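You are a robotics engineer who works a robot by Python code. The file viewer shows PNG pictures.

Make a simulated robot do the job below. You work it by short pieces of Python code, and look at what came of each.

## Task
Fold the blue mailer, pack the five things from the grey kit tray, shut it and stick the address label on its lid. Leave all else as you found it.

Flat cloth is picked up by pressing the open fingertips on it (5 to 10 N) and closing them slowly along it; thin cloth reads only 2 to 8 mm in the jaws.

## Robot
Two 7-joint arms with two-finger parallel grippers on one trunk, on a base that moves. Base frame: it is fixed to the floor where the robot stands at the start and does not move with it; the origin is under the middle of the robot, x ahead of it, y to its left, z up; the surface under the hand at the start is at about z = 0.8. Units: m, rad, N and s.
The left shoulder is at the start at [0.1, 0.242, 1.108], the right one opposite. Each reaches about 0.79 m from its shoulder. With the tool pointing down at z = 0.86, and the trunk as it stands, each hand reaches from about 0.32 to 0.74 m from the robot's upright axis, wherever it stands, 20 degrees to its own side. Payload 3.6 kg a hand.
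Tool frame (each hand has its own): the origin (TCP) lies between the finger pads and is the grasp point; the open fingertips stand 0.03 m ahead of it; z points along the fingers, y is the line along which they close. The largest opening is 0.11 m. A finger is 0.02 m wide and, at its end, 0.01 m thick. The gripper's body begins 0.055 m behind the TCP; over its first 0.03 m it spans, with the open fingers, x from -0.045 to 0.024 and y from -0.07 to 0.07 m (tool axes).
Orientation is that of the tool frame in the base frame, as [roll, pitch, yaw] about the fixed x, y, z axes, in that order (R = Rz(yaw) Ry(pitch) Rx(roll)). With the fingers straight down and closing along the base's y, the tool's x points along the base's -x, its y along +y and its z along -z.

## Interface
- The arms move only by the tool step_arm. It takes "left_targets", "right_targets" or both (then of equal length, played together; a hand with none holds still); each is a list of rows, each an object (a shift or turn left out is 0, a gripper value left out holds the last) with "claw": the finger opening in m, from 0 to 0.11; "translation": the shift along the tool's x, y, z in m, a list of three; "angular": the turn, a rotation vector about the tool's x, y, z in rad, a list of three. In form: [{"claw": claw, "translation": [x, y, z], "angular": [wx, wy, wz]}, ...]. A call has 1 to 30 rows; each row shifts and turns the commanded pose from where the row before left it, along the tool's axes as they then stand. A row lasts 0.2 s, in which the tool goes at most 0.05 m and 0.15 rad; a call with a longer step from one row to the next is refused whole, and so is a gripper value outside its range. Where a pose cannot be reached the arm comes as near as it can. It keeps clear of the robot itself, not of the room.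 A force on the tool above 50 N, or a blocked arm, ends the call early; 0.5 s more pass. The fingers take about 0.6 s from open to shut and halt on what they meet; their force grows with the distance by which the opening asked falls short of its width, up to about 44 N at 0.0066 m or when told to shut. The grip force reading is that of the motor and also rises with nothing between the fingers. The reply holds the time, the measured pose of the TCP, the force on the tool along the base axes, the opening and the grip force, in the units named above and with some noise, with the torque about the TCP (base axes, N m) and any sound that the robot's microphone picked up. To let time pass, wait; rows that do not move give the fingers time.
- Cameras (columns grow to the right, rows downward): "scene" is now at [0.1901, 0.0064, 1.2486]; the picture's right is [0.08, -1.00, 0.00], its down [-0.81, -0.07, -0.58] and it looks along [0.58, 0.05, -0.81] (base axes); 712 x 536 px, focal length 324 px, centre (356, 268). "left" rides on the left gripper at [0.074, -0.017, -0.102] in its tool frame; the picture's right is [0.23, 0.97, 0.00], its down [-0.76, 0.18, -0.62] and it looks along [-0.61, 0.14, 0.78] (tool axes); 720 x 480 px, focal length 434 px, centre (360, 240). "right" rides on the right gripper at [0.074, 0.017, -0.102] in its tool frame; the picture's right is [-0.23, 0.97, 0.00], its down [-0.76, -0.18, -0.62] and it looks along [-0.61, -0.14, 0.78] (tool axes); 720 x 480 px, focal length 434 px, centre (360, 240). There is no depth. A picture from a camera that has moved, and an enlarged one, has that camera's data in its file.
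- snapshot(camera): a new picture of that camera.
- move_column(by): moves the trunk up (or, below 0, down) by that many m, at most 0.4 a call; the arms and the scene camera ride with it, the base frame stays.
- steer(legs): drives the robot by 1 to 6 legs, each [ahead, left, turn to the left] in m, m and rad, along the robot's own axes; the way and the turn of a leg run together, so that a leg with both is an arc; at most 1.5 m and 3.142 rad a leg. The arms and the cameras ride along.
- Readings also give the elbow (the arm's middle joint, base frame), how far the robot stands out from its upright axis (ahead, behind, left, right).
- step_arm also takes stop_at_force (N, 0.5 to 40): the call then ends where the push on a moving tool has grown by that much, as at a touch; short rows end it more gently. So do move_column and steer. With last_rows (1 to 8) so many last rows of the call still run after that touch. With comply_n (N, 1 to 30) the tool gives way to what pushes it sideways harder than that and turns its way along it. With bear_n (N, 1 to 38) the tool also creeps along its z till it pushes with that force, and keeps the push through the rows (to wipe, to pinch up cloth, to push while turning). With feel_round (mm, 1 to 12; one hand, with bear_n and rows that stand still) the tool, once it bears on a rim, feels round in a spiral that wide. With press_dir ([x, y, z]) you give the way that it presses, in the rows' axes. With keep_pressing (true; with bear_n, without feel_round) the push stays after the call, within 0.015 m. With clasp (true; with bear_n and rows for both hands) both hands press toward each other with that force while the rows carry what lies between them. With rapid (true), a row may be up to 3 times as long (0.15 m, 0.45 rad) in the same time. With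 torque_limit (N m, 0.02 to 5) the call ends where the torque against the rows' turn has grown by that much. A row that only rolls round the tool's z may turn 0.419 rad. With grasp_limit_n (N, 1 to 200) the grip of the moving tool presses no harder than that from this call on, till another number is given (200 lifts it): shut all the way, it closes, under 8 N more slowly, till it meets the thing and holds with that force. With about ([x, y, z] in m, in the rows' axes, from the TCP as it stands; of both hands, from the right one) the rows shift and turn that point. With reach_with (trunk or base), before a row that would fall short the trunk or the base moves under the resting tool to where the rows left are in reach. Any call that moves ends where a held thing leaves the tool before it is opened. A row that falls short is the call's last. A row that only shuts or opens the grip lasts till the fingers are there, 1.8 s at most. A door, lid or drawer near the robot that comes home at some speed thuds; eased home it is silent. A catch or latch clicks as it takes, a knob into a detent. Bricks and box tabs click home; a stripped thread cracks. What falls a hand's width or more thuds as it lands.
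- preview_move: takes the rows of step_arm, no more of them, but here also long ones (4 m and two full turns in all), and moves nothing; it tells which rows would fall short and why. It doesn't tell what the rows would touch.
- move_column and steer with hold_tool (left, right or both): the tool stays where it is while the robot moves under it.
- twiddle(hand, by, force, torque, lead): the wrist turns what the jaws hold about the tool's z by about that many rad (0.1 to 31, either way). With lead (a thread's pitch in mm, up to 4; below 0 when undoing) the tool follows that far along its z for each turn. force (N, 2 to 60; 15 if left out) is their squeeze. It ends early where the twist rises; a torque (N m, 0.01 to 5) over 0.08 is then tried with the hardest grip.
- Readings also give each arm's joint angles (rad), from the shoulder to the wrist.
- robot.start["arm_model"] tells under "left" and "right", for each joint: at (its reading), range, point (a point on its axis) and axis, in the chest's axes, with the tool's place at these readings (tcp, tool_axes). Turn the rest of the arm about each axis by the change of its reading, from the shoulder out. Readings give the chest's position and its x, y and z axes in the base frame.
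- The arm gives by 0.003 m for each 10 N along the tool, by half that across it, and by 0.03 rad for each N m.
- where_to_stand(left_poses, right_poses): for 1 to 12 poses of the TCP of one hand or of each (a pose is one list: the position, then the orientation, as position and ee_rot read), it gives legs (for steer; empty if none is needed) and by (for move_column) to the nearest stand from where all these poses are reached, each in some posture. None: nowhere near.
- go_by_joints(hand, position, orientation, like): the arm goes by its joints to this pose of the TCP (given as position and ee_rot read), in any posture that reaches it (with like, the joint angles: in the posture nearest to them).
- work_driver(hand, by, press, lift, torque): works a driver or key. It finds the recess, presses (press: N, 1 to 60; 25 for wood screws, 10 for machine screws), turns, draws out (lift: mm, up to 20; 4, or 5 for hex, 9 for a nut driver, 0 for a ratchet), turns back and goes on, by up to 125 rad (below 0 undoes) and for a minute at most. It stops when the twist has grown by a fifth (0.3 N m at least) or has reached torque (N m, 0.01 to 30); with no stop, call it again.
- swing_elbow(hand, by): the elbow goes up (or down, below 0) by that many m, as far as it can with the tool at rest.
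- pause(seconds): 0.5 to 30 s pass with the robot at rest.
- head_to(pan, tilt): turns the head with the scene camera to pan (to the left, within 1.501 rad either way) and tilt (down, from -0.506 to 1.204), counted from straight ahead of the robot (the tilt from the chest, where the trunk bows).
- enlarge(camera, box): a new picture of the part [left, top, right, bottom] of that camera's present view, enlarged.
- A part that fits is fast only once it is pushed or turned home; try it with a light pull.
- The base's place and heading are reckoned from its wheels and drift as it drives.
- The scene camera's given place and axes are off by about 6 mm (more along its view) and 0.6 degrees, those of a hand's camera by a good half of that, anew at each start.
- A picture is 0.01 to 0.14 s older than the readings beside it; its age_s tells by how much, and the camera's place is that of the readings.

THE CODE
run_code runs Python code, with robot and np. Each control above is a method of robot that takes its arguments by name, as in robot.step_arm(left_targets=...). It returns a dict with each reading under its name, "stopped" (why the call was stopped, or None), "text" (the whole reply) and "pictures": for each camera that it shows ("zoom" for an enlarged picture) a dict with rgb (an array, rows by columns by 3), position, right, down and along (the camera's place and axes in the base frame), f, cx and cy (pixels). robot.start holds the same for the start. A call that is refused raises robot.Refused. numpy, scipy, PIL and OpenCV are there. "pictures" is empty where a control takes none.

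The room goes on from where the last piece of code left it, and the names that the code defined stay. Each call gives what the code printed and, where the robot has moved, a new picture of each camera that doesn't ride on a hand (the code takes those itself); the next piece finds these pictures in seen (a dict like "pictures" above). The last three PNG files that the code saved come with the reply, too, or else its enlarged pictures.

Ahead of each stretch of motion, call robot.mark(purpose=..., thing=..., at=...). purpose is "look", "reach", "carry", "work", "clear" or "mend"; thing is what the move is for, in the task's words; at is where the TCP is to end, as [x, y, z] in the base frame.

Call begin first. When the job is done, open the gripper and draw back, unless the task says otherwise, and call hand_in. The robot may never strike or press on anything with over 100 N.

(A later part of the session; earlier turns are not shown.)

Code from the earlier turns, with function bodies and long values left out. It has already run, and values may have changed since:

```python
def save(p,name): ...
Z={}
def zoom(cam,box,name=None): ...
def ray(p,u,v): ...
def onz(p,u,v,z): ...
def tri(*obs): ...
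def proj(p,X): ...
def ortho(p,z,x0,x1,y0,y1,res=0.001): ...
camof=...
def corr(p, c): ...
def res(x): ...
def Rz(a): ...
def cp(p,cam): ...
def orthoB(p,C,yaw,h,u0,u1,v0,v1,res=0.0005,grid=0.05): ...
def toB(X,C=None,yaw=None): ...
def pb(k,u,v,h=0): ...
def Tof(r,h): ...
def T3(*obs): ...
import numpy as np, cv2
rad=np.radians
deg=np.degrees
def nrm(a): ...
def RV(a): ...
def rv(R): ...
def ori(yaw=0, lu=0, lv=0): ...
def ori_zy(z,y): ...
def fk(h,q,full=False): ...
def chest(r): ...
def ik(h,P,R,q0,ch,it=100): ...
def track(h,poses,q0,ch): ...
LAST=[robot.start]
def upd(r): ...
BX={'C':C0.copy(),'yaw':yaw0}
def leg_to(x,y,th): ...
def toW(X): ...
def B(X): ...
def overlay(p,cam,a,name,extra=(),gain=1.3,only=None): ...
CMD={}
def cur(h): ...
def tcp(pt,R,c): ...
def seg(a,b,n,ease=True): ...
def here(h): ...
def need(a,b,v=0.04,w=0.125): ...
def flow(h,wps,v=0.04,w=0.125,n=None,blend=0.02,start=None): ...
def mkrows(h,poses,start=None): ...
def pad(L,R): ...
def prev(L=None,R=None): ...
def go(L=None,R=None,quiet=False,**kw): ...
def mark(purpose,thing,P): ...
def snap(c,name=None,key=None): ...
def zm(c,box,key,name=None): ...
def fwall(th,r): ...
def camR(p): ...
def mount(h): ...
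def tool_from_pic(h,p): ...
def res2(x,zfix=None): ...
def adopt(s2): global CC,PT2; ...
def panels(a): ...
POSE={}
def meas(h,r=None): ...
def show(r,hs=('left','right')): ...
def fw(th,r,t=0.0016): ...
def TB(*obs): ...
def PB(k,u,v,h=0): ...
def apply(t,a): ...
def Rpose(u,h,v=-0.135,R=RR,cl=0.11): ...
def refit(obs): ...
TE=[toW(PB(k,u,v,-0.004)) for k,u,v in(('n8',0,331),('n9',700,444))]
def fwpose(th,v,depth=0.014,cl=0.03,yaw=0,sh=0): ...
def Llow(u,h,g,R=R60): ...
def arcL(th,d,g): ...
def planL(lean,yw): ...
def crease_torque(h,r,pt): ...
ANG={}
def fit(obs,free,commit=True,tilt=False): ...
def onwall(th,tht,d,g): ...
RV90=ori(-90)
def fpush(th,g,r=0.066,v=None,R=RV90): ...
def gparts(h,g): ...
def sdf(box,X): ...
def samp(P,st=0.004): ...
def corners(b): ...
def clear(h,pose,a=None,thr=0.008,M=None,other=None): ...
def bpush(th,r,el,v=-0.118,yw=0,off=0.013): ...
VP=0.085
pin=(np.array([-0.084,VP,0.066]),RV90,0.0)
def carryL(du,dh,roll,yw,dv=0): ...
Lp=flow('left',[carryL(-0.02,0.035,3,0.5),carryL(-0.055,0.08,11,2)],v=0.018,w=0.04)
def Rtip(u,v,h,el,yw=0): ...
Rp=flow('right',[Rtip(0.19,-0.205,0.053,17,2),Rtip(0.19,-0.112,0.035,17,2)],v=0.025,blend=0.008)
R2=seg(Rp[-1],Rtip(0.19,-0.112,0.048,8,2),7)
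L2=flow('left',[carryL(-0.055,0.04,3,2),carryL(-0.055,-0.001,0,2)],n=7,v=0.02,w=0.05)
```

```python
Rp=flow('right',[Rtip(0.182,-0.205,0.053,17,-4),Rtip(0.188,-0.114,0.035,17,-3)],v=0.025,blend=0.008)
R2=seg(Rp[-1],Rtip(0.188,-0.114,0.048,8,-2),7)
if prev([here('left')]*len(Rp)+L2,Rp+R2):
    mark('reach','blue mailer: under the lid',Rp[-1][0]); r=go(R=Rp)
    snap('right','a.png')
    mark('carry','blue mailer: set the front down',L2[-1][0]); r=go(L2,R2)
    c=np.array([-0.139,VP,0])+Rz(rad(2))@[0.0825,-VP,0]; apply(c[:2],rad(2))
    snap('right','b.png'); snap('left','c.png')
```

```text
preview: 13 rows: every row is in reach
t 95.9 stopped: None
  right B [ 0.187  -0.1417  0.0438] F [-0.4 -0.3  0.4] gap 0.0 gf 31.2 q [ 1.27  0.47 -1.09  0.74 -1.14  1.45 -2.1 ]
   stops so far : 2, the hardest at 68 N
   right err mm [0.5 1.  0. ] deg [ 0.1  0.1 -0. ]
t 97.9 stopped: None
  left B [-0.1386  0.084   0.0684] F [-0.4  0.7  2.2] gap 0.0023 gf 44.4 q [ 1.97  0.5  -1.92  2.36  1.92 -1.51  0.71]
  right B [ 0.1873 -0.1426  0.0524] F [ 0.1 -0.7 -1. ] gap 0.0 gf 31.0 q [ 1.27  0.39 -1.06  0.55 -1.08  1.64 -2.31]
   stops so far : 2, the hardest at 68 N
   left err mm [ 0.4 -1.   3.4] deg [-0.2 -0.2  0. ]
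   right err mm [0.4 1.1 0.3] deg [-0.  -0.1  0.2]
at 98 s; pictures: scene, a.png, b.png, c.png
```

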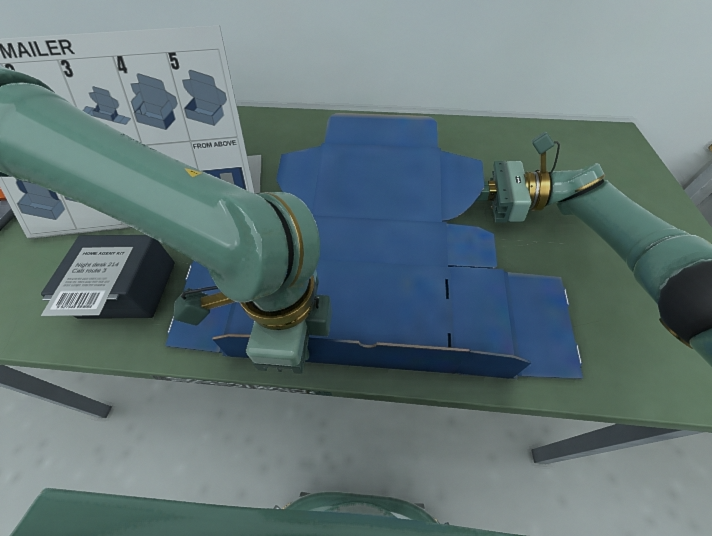

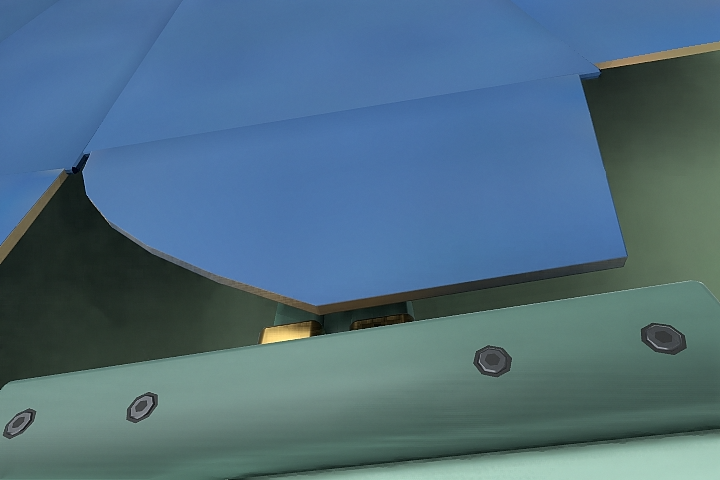

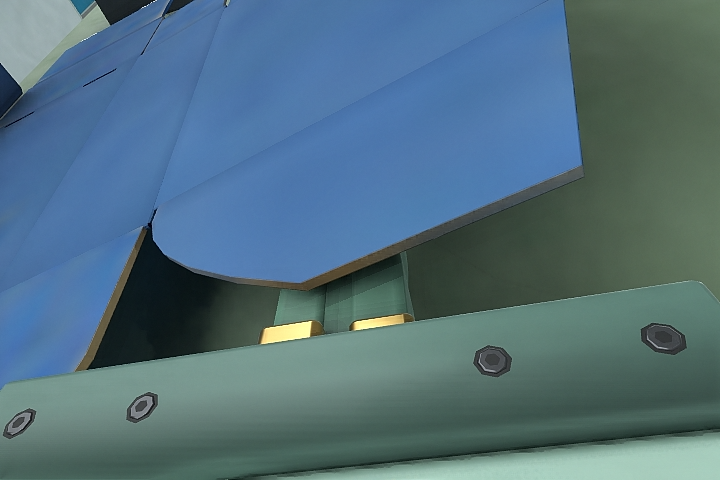

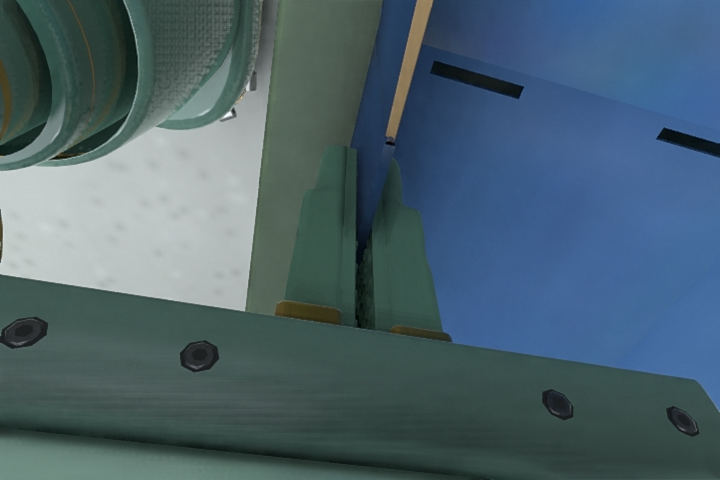

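```python
CMD['left']=(toW(meas('left')[0]-[0,0,0.002]),CMD['left'][1])
aL=here('left'); print(aL[0])
HOLD=(np.array([-0.010,0.025,0.0265]),RV90,0.08)
Lp=[(aL[0]+[-0.002,0,0.004],RV90,0.04),(aL[0]+[-0.002,0,0.016],RV90,0.08)]
Lp+=flow('left',[(np.array([-0.078,0.075,0.122]),RV90,0.08),(np.array([-0.012,0.03,0.122]),RV90,0.08),(np.array([-0.010,0.025,0.065]),RV90,0.08)],start=Lp[-1],v=0.03,blend=0.012)
Lp+=seg(Lp[-1],HOLD,5)
if prev(L=Lp):
    mark('work','blue mailer: hold the base down',HOLD[0]); r=go(L=Lp); print(r['right_wrist_force'])
    snap('right','a.png'); snap('left',key='left8'); overlay(Z['left8'],'left',{'B':22},'b.png'); zm('scene',[160,90,600,421],'n7'); overlay(Z['n7'],'scene',{'B':22},'c.png')
```

```text
[-0.0821  0.084   0.0664]
preview: 14 rows: every row is in reach
t 101.0 stopped: None
  left B [-0.0076  0.0256  0.0305] F [ 2.5  3.2 11.8] gap 0.0801 gf 1.2 q [ 1.86  0.31 -1.91  1.97  1.91 -1.48  0.52]
   stops so far : 2, the hardest at 68 N
   left err mm [2.4 0.6 4. ] deg [-0.2 -0.6  0.2]
[-0.5, -0.6, -3.0]
at 101 s; pictures: scene, a.png, b.png, c.png
```

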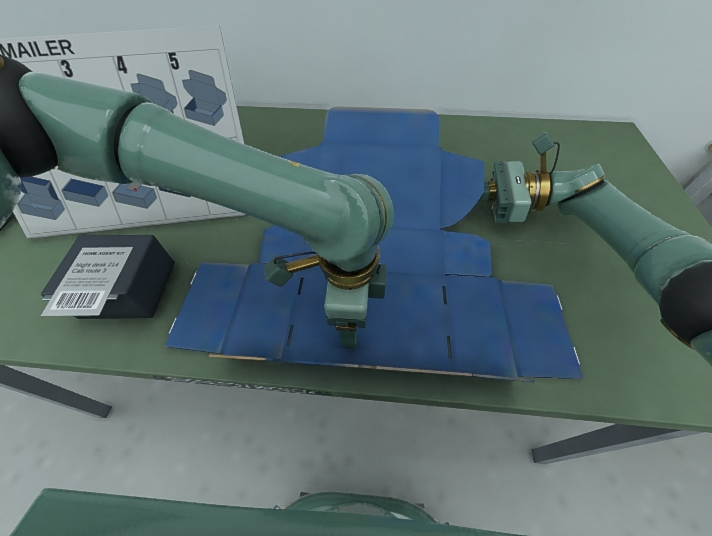

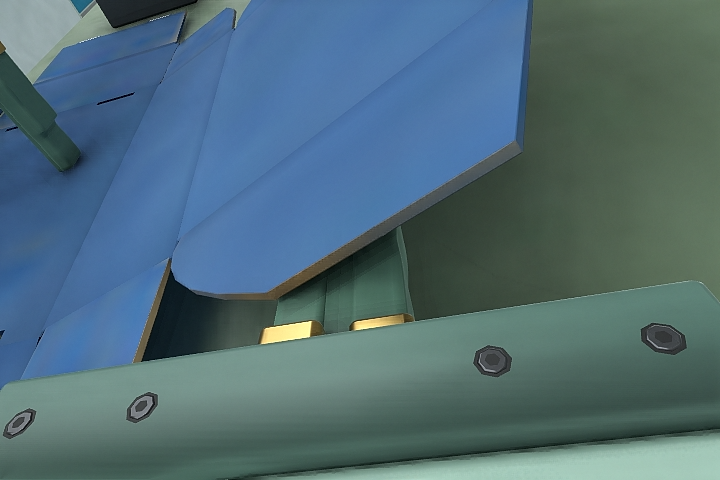

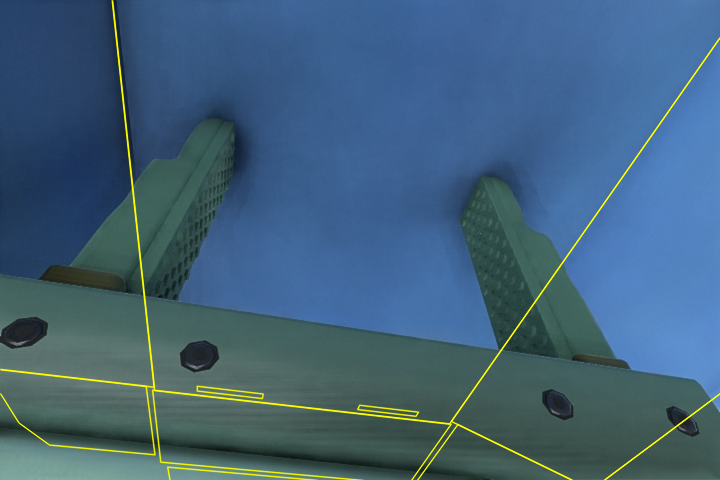

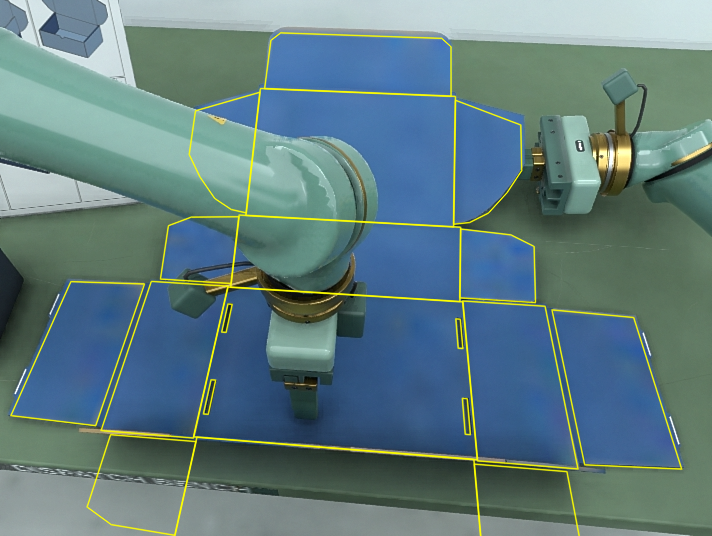

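```python
ANG.update({'F':73.7,'FL':0,'FR':0,'B':22})
p,R=meas('right'); print(p+R@[0,0,0.03])
def bp(th,r=0.165,el=8,yw=0,v=-0.117): return bpush(th,r,el,v,yw,off=0.015)
P1=[bp(t,yw=y) for t,y in((25,-2),(30,-1),(37,0),(45,1),(53,2),(60,3),(65,3))]
P1b=[bp(t,yw=y) for t,y in((62,3),(55,2),(47,1),(41,0),(39,0))]
RHL=ori(-90,lv=5)
HOLD2=(tcp((0.0,0.266,-0.005),RHL,(0.01,0,0.03)),RHL,0.10)
Lp=flow('left',[(np.array([-0.008,0.035,0.048]),RV90,0.085),(np.array([0.0,0.25,0.048]),RHL,0.10),(HOLD2[0]+[0,0,0.01],RHL,0.10)],v=0.035,blend=0.008)+[(HOLD2[0]+[0,0,0.004],RHL,0.10),HOLD2]
P2=[bp(*x) for x in((44,0.165,8,1),(53,0.165,8,2),(64,0.165,9,4),(76,0.163,11,6),(88,0.16,13,8),(100,0.153,17,8),(112,0.146,22,8),(124,0.138,27,7),(135,0.131,32,5),(143,0.127,36,3),(149,0.125,38,1),(152,0.125,38,0))]
for ps,t in zip(P2,(44,53,64,76,88,100,112,124,135,143,149,152)):
    print(t,[c for c in clear('right',ps,{'B':t}) if 'wR' not in c or c[:3] not in('tip','fin','brk')],[c for c in clear('left',HOLD2,{'B':t},thr=0.015) if c[:3]!='tip'])
if prev([here('left')]*12+Lp,P1+P1b+[P1b[-1]]*len(Lp)) and prev(R=P2):
    mark('work','blue mailer: fold back wall up',P1[-1][0]); r=go(R=P1+P1b)
    mark('reach','blue mailer: hold by the left flap',HOLD2[0]); r=go(L=Lp)
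    zm('scene',[140,60,620,421],'n7'); overlay(Z['n7'],'scene',{**ANG,'B':39},'a.png')
```

```text
[ 0.2373 -0.1246  0.0477]
44 ['tip-/lid 3'] []
53 ['tip-/lid 4'] []
64 ['tip-/lid 4'] []
76 ['tip-/lid 4'] []
88 ['tip-/lid 5'] []
100 ['tip-/lid 6'] []
112 ['tip-/lid 7'] []
124 [] []
135 [] []
143 [] []
149 [] []
152 [] []
preview: 23 rows: every row is in reach
preview: 12 rows: every row is in reach
t 103.9 stopped: None
  right B [ 0.2193 -0.144   0.0955] F [ 0.4  0.4 -0.3] gap 0.0 gf 31.6 q [ 1.27  0.49 -1.03  0.83 -1.09  1.56 -2.12]
   stops so far : 2, the hardest at 68 N
   right err mm [ 0.1  2.8 -0.8] deg [-0.1  0.1  0.1]
t 106.2 stopped: None
  left B [0.0001 0.2596 0.0302] F [ 0.1  1.5 14.9] gap 0.0999 gf 0.1 q [ 1.83  1.13 -1.91  2.15  1.87 -1.45 -0.13]
   stops so far : 2, the hardest at 68 N
   left err mm [0.1 0.9 4.4] deg [-0.  -0.1 -0.3]
at 106 s; pictures: scene, a.png
```

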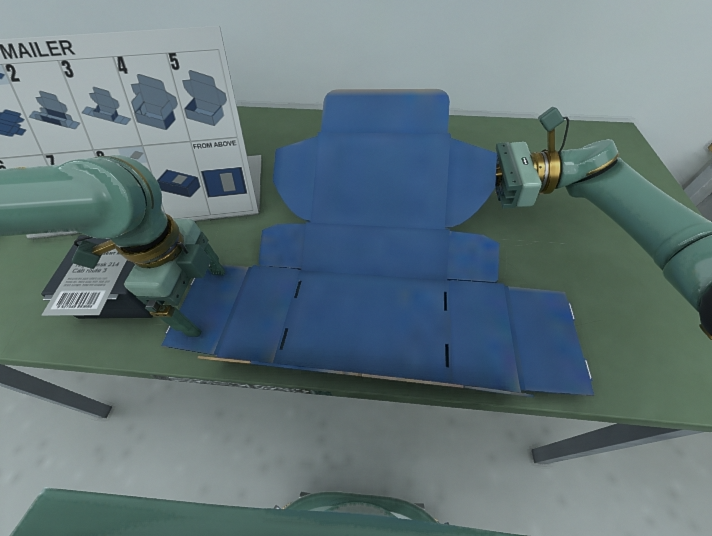

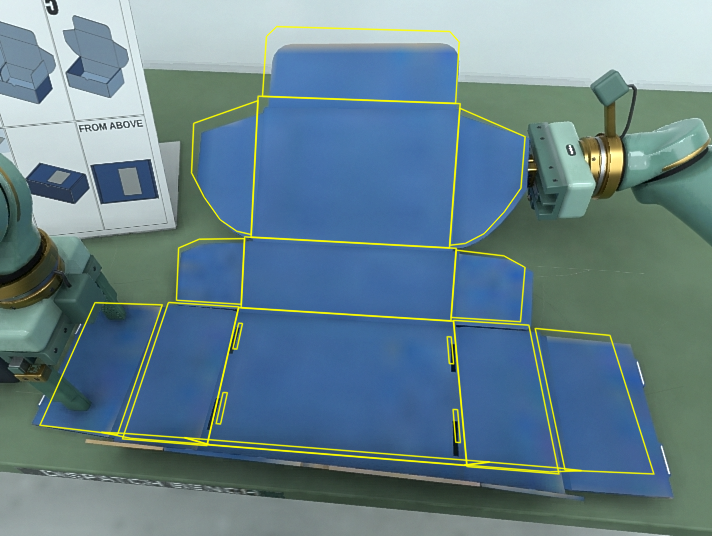

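```python
zm('scene',[150,230,390,411],'n8','a.png'); zm('scene',[390,220,630,401],'n9','b.png'); zm('scene',[260,70,520,266],'n10','c.png'); print(LAST[0]['right_wrist_force'],LAST[0]['left_torque'])
```

```text
[-0.4, -0.2, -0.4] [0.19, 0.26, -0.08]
at 106 s; pictures: a.png, b.png, c.png
```

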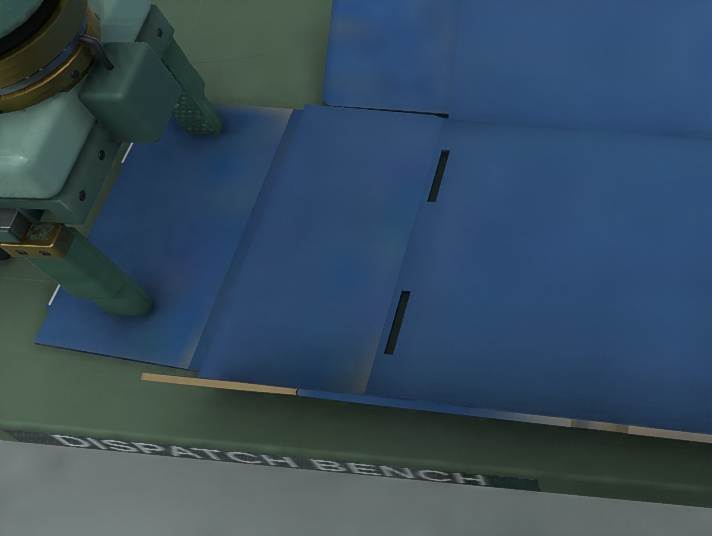

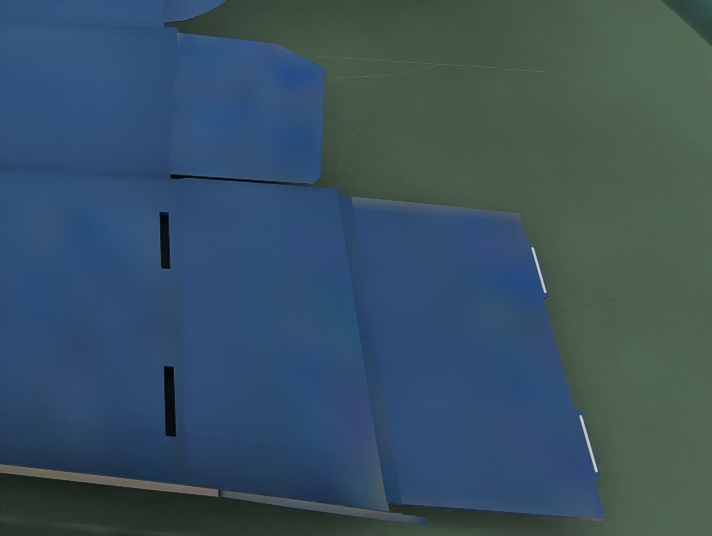

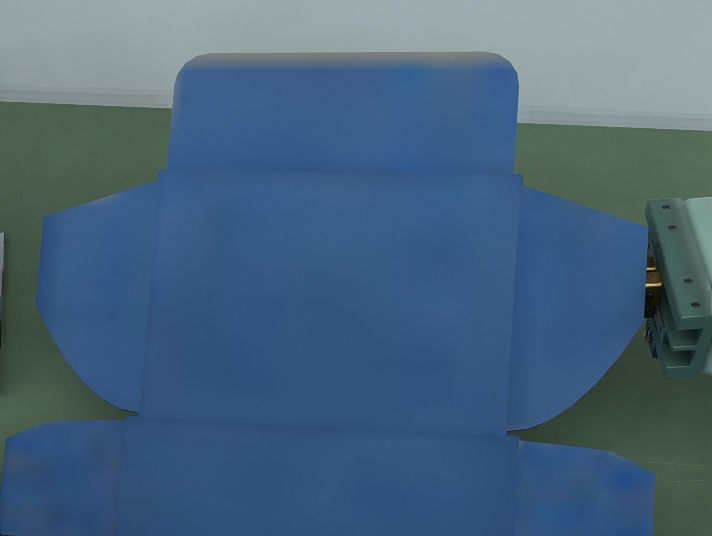

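```python
obs=[('n8',35,343,'iL',2),('n8',384,353,'slot1-1',2),('n8',410,291,'slot1-1',0),('n8',428,201,'slot11',1),('n8',450,150,'slot11',3),('n8',306,104,'oL',1),('n8',298,389,'F',1),
('n9',605,518,'iR',2),('n9',519,213,'iR',1),('n9',176,436,'slot-1-1',2),('n9',164,366,'slot-1-1',0),('n9',170,268,'slot-11',1),('n9',159,212,'slot-11',3),('n9',219,490,'F',2),('n9',325,71,'BR',2),('n9',178,28,'B',2),
('n10',160,170,'lid',1),('n10',523,175,'lid',2),('n10',126,417,'B',1),('n10',44,217,'wL',5),('n10',36,301,'wL',4)]
d=fit(obs,['F','B','lid','oL','oR'],commit=False,tilt=True)
```

```text
{'x': -14.6, 'y': 3.4, 'yaw': -2.9, 'z': 10.8, 'roll': -3.1, 'pitch': 0.3, 'F': 71.9, 'B': 32.6, 'lid': 0.3, 'oL': 1.9, 'oR': 0.7} res px [1.3 0.5 0.6 0.8 0.2 1.  0.5 0.1 1.5 0.9 0.2 1.5 0.8 0.7 2.4 1.5 1.5 1.1 0.9 0.8 2. ]
at 106 s; pictures: none, as the robot has not moved
```

```python
apply(np.array([d['x'],2.0])/1000,rad(d['yaw'])); ANG.update(B=33,F=73)
p,R=meas('right'); print(p+R@[0,0,0.03],meas('left')[0])
TH=((43,0.176,8,2),(52,0.172,8,3),(63,0.167,9,5),(75,0.161,11,6),(88,0.155,13,8),(100,0.148,17,8),(112,0.141,22,8),(124,0.135,27,7),(134,0.130,32,5),(141,0.127,36,3),(146,0.125,38,1))
P2=[bp(*x) for x in TH]
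aL=here('left'); Lp=seg(aL,(aL[0]+[0,0,-0.002],aL[1],aL[2]),1)
print([clear('left',(meas('left')[0],aL[1],0.1),{'B':t},thr=0.015) for t in(60,90,110,130,150)])
if prev(Lp,P2):
    mark('work','blue mailer: crease the back wall',P2[-1][0]); r=go(Lp,[here('right')]+P2+[P2[-1]]*3)
    zm('scene',[140,120,620,481],'n7'); overlay(Z['n7'],'scene',{**ANG,'B':146},'a.png'); snap('right',key='right8'); overlay(Z['right8'],'right',{**ANG,'B':146},'b.png'); snap('left',key='left8'); overlay(Z['left8'],'left',{**ANG,'B':146},'c.png')
```

```text
[ 0.241  -0.1046  0.0914] [0.0019 0.258  0.0302]
[['tip+/iL -0', 'tip-/iL -1', 'tip+/table 1', 'tip-/table 1'], ['tip+/iL -0', 'tip-/iL -1', 'tip+/table 1', 'tip-/table 1'], ['tip+/iL -0', 'tip-/iL -1', 'tip+/table 1', 'tip-/table 1'], ['tip+/iL -0', 'tip-/iL -1', 'tip+/table 1', 'tip-/table 1'], ['tip+/iL -0', 'tip-/iL -1', 'tip+/table 1', 'tip-/table 1']]
preview: 11 rows: every row is in reach
t 109.3 stopped: None
  left B [0.0022 0.2577 0.0297] F [ 0.3  0.4 16.5] gap 0.0999 gf 0.0 q [ 1.83  1.12 -1.91  2.15  1.87 -1.46 -0.13]
  right B [-0.0123 -0.1379  0.101 ] F [ 3.3 -0.6  4.4] gap 0.0 gf 30.9 q [ 1.15  1.18 -1.19  2.32 -1.64  0.89 -0.88]
   left_mean force : [-0.17, 0.11, 16.38]
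   right_mean force : [4.24, -0.83, 4.6]
   stops so far : 2, the hardest at 68 N
   left err mm [0.3 0.7 5.9] deg [ 0.2 -0.1 -0.8]
   right err mm [1.  2.7 0.2] deg [ 0.2 -0.5 -0.3]
at 110 s; pictures: scene, a.png, b.png, c.png
```

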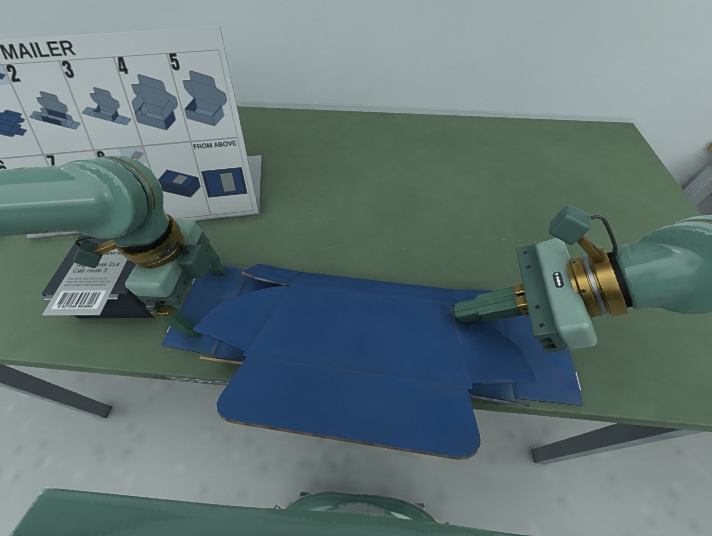

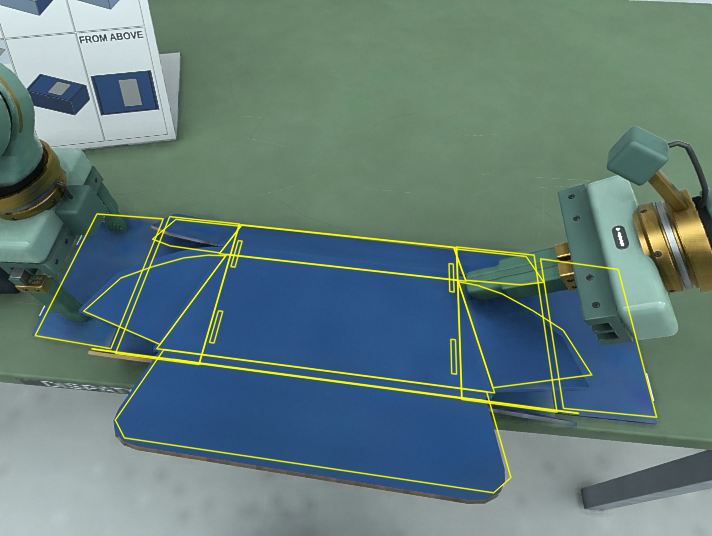

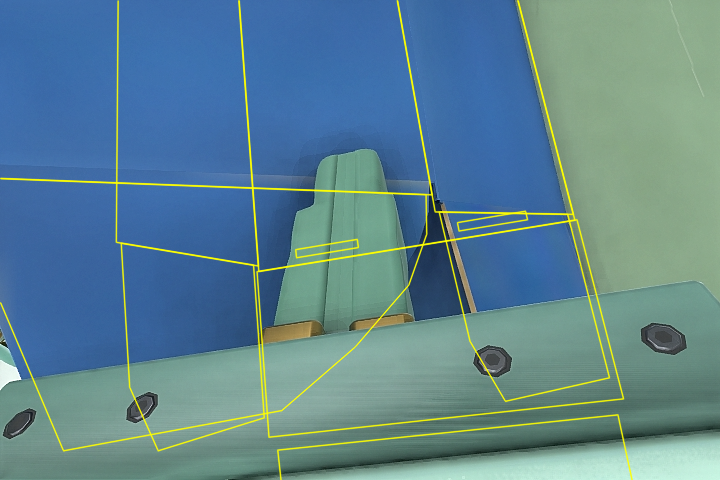

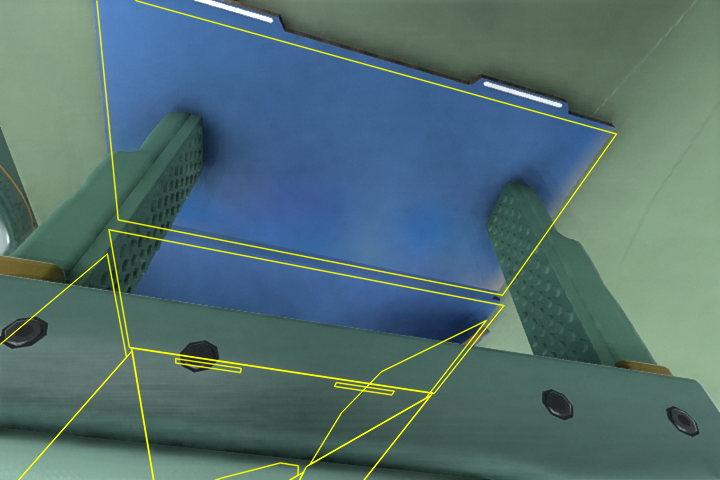

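```python
TH=((142,0.127,36,3),(133,0.128,33,5),(121,0.128,30,6),(108,0.128,27,6),(95,0.128,24,6),(82,0.126,22,5),(70,0.124,22,4),(60,0.122,22,3),(52,0.12,22,2),(47,0.118,22,1))
P3=[bp(*x) for x in TH]
if prev(R=P3):
    mark('clear','blue mailer: let the back wall settle',P3[-1][0]); r=go(R=P3)
    zm('scene',[150,230,390,411],'n8','a.png'); zm('scene',[390,220,630,401],'n9','b.png'); zm('scene',[220,30,560,286],'n10','c.png')
```

```text
preview: 10 rows: every row is in reach
t 112.0 stopped: None
  right B [ 0.1732 -0.1434  0.0871] F [ 0.5 -1.9  0.3] gap 0.0 gf 31.4 q [ 1.19  0.79 -1.08  1.43 -1.18  1.21 -1.69]
   stops so far : 2, the hardest at 68 N
   right err mm [-0.3  1.4 -0.2] deg [0.  0.2 0.2]
at 112 s; pictures: scene, a.png, b.png, c.png
```

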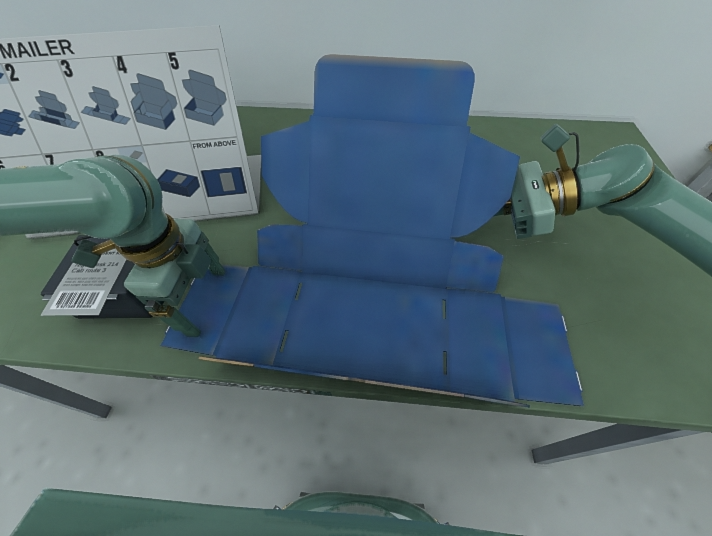

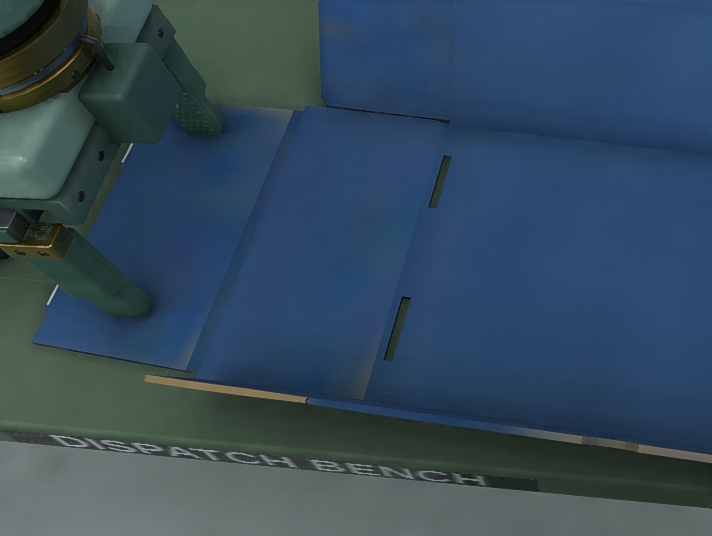

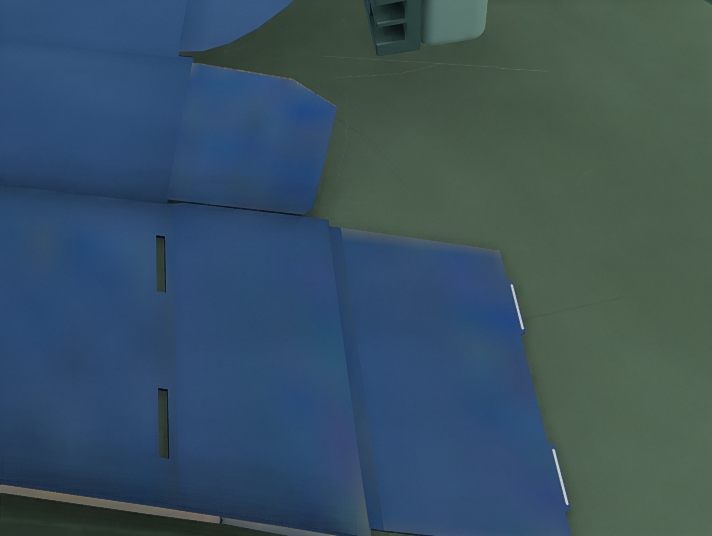

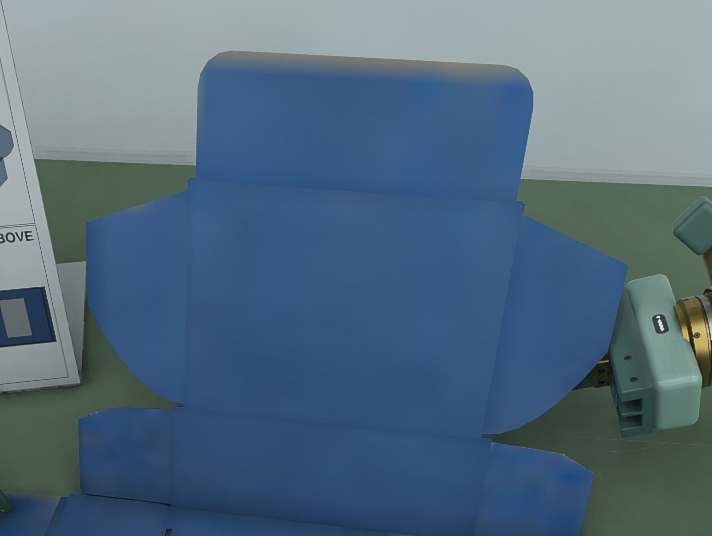

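```python
ANG['B']=58
obs=[('n8',33,343,'iL',2),('n8',384,359,'slot1-1',2),('n8',411,297,'slot1-1',0),('n8',429,207,'slot11',1),('n8',452,156,'slot11',3),('n8',306,106,'oL',1),('n8',308,398,'F',1),
('n9',500,250,'iR',1),('n9',170,458,'slot-1-1',2),('n9',158,388,'slot-1-1',0),('n9',166,293,'slot-11',1),('n9',156,235,'slot-11',3),('n9',221,517,'F',2),('n9',336,106,'BR',2),('n9',293,80,'BR',3),('n9',193,58,'B',2),
('n10',190,179,'lid',1),('n10',524,203,'lid',2),('n10',175,407,'B',1),('n10',86,224,'wL',5),('n10',628,266,'wR',5),('n10',78,421,'BL',2),('n10',109,409,'BL',3)]
d=fit(obs,['F','B','lid','BR','BL','wL','wR'])
x,y,th=LAST[0]['robot x, y, heading']; print(B([x,y,0]),deg(th-BX['yaw']),[B(x) for x in TE])
print(clear('right',(meas('right')[0],meas('right')[1],0),thr=0.012))
```

```text
{'x': -2.8, 'y': 0.5, 'yaw': -0.6, 'F': 72.2, 'B': 54.8, 'lid': 1.4, 'BR': -0.4, 'BL': 2.6, 'wL': 3.1, 'wR': 3.7} res px [2.5 0.8 0.5 0.5 0.4 1.6 0.4 1.5 1.  0.6 0.6 0.8 1.2 1.7 1.9 0.3 3.5 2.2 0.5 1.5 0.7 1.5 2. ]
[-0.3953 -0.0408 -0.8026] 3.8064992203748838 [array([-0.1153,  0.2661, -0.004 ]), array([-0.0831, -0.3104, -0.004 ])]
['fing-/wR 7', 'brk-/wR 2', 'body/wR 1']
at 112 s; pictures: none, as the robot has not moved
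```

```python
def earpose(wall,side,e,rho,s,psi,g,wa=None,cam_up=True,back=0):
    sg=1 if wall=='B' else -1; t=1 if side=='L' else -1; a=rad(ANG[wall] if wa is None else wa)
    w=np.array([sg*np.cos(a),0,np.sin(a)]); n=np.array([-sg*np.sin(a),0,np.cos(a)])
    r=np.cos(rad(e))*np.array([0,t,0])+np.sin(rad(e))*n; ne=-np.sin(rad(e))*np.array([0,t,0])+np.cos(rad(e))*n
    O=np.array([sg*0.0815,t*0.120,0])-0.0012*ne
    z=-(np.cos(rad(psi))*r+np.sin(rad(psi))*w); x=(-np.sin(rad(psi))*r+np.cos(rad(psi))*w)*(1 if cam_up else -1)
    R=np.stack([x,np.cross(z,x),z],1); return (tcp(O+rho*r+s*w-back*z,R,(0,0,0.03)),R,g)
VP=0.05
def shifted(ps,t,a): return (Rz(a)@ps[0]+[t[0],t[1],0],Rz(a)@ps[1],ps[2])
MV=(np.array([0.04,0.0]),rad(3.5))
aL=here('left'); pm=meas('left')[0]
Lp=flow('left',[(pm+[0,-0.005,0.03],aL[1],0.095),(np.array([-0.03,0.14,0.115]),RV90,0.075),(np.array([-0.09,VP,0.125]),RV90,0.07),(np.array([-0.092,VP,0.085]),RV90,0.07)],v=0.035,blend=0.012)
pin=(np.array([-0.0827,VP,0.062]),RV90,0.0)
Lp+=seg(Lp[-1],(pin[0],RV90,0.02),3)+[pin]
pre=shifted(earpose('B','R',0,0.04,0.036,35,0.03,back=0.075),*MV)
aR=here('right')
Rp=flow('right',[(aR[0]-0.06*aR[1][:,2]+[0.012,0,0],aR[1],0.0),(aR[0]-0.11*aR[1][:,2]+[0.012,0,-0.01],aR[1],0.01),pre],n=len(Lp))
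for ps in Rp: print(clear('right',ps,thr=0.005),end='')
for ps in Lp: print(clear('left',ps,thr=0.005),end='')
Lc=seg(pin,shifted(pin,*MV),4)+[shifted((pin[0]-[0,0,0.003],RV90,0.0),*MV)]
EAR=[earpose('B','R',e,0.04,0.036,35,0.005) for e in(0,20,40,60,80,100,120,140)]
print([ (e,[c for c in clear('right',earpose('B','R',e,0.04,0.036,35,0.005),{'BR':e},other=pin) if c[-5:-2].strip('/ ')[:2]!='BR' and '/BR' not in c]) for e in(0,20,40,60,80,100,120,140)])
prev(Lp+Lc,Rp+[Rp[-1]]*5); prev([Lp[3],Lp[6],Lc[-1]],[Rp[4],Rp[8],Rp[-1]]+[shifted(p,*MV) for p in EAR])
```

```text
[][][][][][][][][][][][][][][][][][][][][][][][][][][]['tip-/F -1', 'fing-/F -4']['tip-/F -6', 'fing-/F -5']['tip-/F -2', 'fing-/F 3'][(0, []), (20, []), (40, []), (60, []), (80, []), (100, ['joint/O:joint 1']), (120, ['joint/O:body 3', 'joint/O:wrist -2', 'joint/O:joint -27']), (140, ['joint/O:body 3', 'joint/O:joint -3'])]
preview: 20 rows: every row is in reach
preview: 11 rows: every row is in reach
at 112 s; pictures: scene
```

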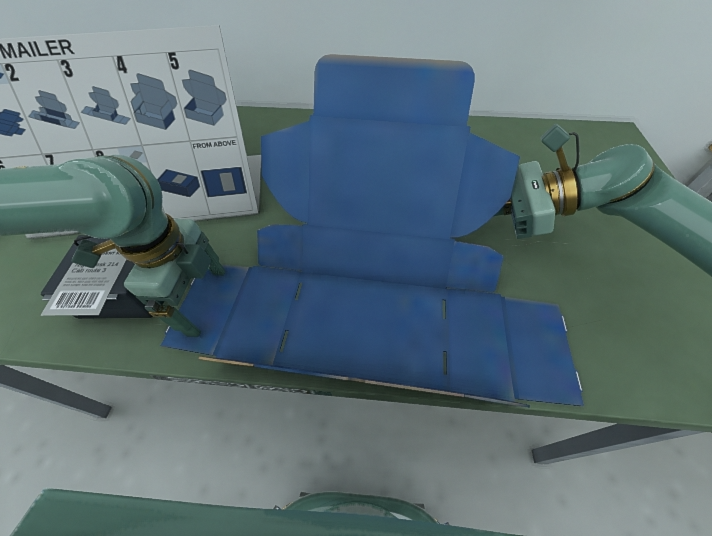

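```python
VP=0.055; RP=ori(-90,lv=15)
def Lw(u,h,g,R=RP,v=None): return (tcp((u,VP if v is None else v,h),R,(0,0,0.03)),R,g)
pin=Lw(-0.0827,0.033,0.0)
Lp=flow('left',[(pm+[0,-0.005,0.03],aL[1],0.095),Lw(-0.03,0.085,0.075,ori(-90,lv=8),0.13),Lw(-0.09,0.098,0.07),Lw(-0.092,0.058,0.07)],v=0.035,blend=0.012)
Lp+=seg(Lp[-1],(pin[0],RP,0.02),3)+[pin]
Rp=flow('right',[(aR[0]-0.06*aR[1][:,2]+[0.012,0,0],aR[1],0.0),(aR[0]-0.11*aR[1][:,2]+[0.012,0,-0.01],aR[1],0.01),pre],n=len(Lp))
for ps in Lp: print(clear('left',ps,thr=0.005),end='')
Lc=seg(pin,shifted(pin,*MV),4)+[shifted((pin[0]-[0,0,0.003],RP,0.0),*MV)]
def psiB(e): return np.interp(e,[0,30,90,140],[35,35,50,50])
print([ (e,[c for c in clear('right',earpose('B','R',e,0.04,0.036,psiB(e),0.005),{'BR':e},other=pin,thr=0.012) if '/BR' not in c]) for e in(0,20,40,60,80,100,120,140)])
if prev(Lp+Lc,Rp+[Rp[-1]]*5):
    mark('reach','blue mailer: front wall and back right ear',pin[0]); r=go(Lp,Rp)
    mark('carry','blue mailer: square it on the bench',Lc[-1][0]); r=go(L=Lc)
    apply(*MV)
    snap('right',key='right8'); overlay(Z['right8'],'right',{**ANG,'F':90},'a.png'); zm('scene',[200,60,620,376],'n7'); overlay(Z['n7'],'scene',{**ANG,'F':90},'b.png'); overlay(POSE['left'][2],'left',{**ANG,'F':90},'c.png')
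```

```text
[][][][][][][][][][][]['tip-/F -1', 'fing-/F -4']['tip-/F -6', 'fing-/F -5']['tip-/F -2', 'fing-/F 2'][(0, ['body/table 11']), (20, []), (40, []), (60, []), (80, []), (100, []), (120, []), (140, ['tip-/B 11', 'body/lid -2'])]
preview: 19 rows: every row is in reach
t 116.3 stopped: None
  left B [-0.0835  0.0629  0.0652] F [-1.8  1.7 13.2] gap 0.0024 gf 43.9 q [ 1.83  0.66 -1.84  2.46  1.72 -1.34  0.56]
  right B [ 0.1937 -0.2361  0.0779] F [-0.  -0.5  0.6] gap 0.0303 gf 0.0 q [ 1.48  0.63 -1.39  0.77 -1.41  2.09 -1.85]
   stops so far : 2, the hardest at 68 N
   left err mm [-0.8  0.1  3.3] deg [-0.1 -0.3 -0.1]
   right err mm [ 1.1  1.  -0.1] deg [-0.3 -0.1 -0. ]
t 117.6 stopped: None
  left B [-0.0477  0.0572  0.0657] F [-5.7 -0.9 22.3] gap 0.0029 gf 44.5 q [ 1.83  0.64 -1.82  2.33  1.77 -1.33  0.5 ]
   stops so far : 2, the hardest at 68 N
   left err mm [-1.4 -0.4  6.7] deg [-0.1  0.2 -0.2]
at 118 s; pictures: scene, a.png, b.png, c.png
```

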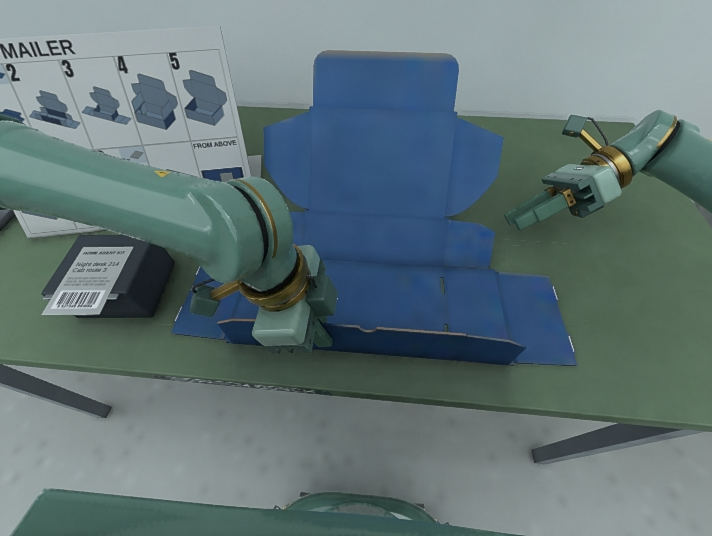

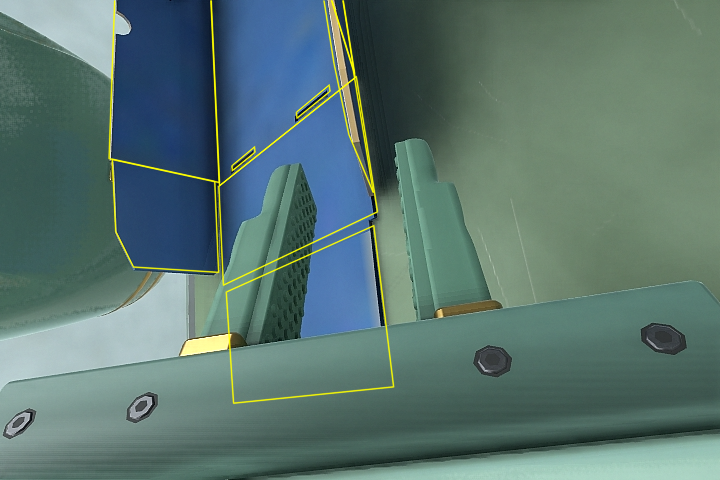

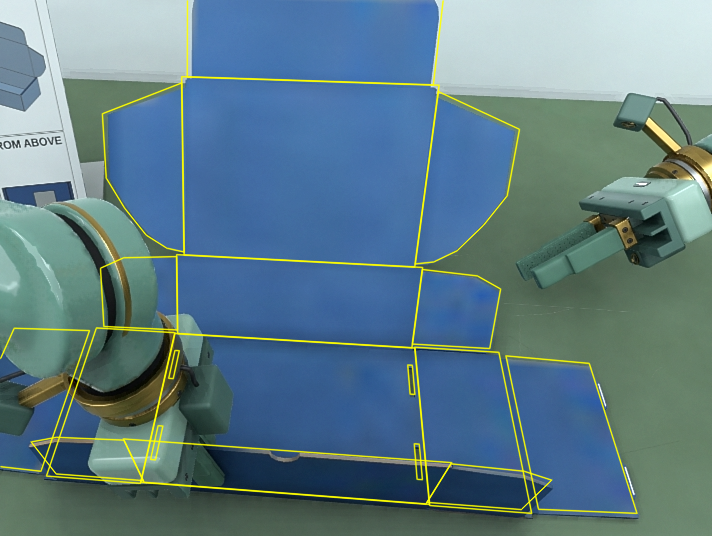

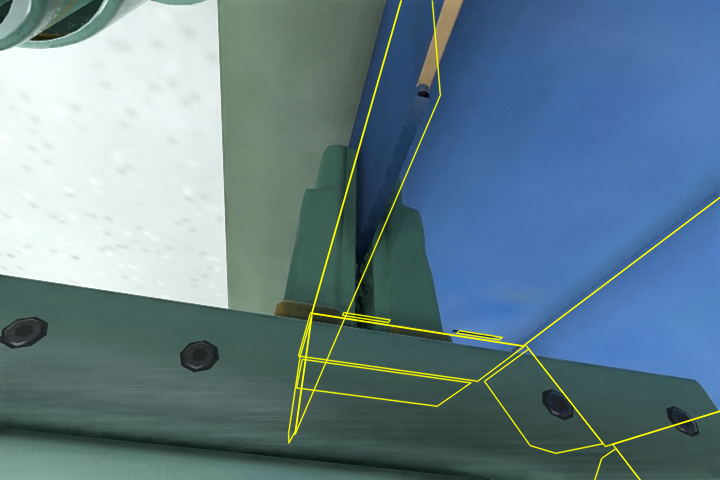

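```python
ANG.update(F=90,B=54.3,BR=0,BL=0,wL=0,wR=0,lid=1)
def psiB(e): return np.interp(e,[0,30,90,140],[35,35,48,47])
ins=seg(here('right'),earpose('B','R',0,0.04,0.036,35,0.022),4)+[earpose('B','R',1,0.04,0.036,35,0.008)]
es=[5,12]+list(np.linspace(19.5,127,16))+[132,134]
EAR=[earpose('B','R',e,0.04,0.036,psiB(e),0.005) for e in es]
OUT=[earpose('B','R',e,0.04,0.036,47,g,back=b) for e,g,b in((131,0.012,0),(125,0.025,0.006),(118,0.03,0.025),(111,0.03,0.05),(104,0.03,0.075))]
aL=here('left'); Lp=[(aL[0]+[-0.001,0,0.003],aL[1],0.0)]
if prev(Lp,ins+EAR+OUT):
    mark('reach','blue mailer: back right ear',ins[-1][0]); r=go(Lp,ins)
    mark('work','blue mailer: fold back right ear in',EAR[-1][0]); r=go(R=EAR)
    snap('right',key='right8'); overlay(Z['right8'],'right',{**ANG,'BR':130},'a.png')
    mark('clear','blue mailer: back right ear',OUT[-1][0]); r=go(R=OUT)
    snap('right',key='right9'); overlay(Z['right9'],'right',{**ANG,'BR':65},'b.png'); zm('scene',[300,160,600,386],'n7'); overlay(Z['n7'],'scene',{**ANG,'BR':65},'c.png')
```

```text
preview: 30 rows: every row is in reach
t 118.9 stopped: None
  left B [-0.0843  0.0625  0.0658] F [-3.5  0.2 12. ] gap 0.0024 gf 44.0 q [ 1.83  0.64 -1.82  2.34  1.77 -1.33  0.51]
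  right B [ 0.1123 -0.1833  0.0424] F [ 0.1 -0.4 -0.5] gap 0.0079 gf 0.1 q [ 1.34  0.65 -1.3   1.04 -1.34  1.78 -1.57]
   stops so far : 2, the hardest at 68 N
   left err mm [-0.6 -0.3  3.8] deg [-0.1  0.1 -0.1]
   right err mm [-0.3  1.3 -0.8] deg [ 0.3 -0.3  0. ]
t 123.3 stopped: None
  right B [ 0.0806 -0.0777  0.0726] F [-0.8 -0.4 -0.2] gap 0.0052 gf 0.6 q [ 1.85  0.06 -1.87  1.34 -2.37  2.23  1.07]
   stops so far : 2, the hardest at 68 N
   right err mm [ 1.2  1.2 -0.3] deg [-0.3  0.  -0.1]
t 124.9 stopped: None
  right B [ 0.0597 -0.0921  0.1543] F [-0.5  0.6  0. ] gap 0.0303 gf 0.1 q [ 1.95  0.38 -1.65  1.77 -2.27  2.06  0.88]
   stops so far : 2, the hardest at 68 N
   right err mm [ 0.6  2.1 -0.6] deg [-0.1 -0.  -0. ]
at 125 s; pictures: scene, a.png, b.png, c.png
```

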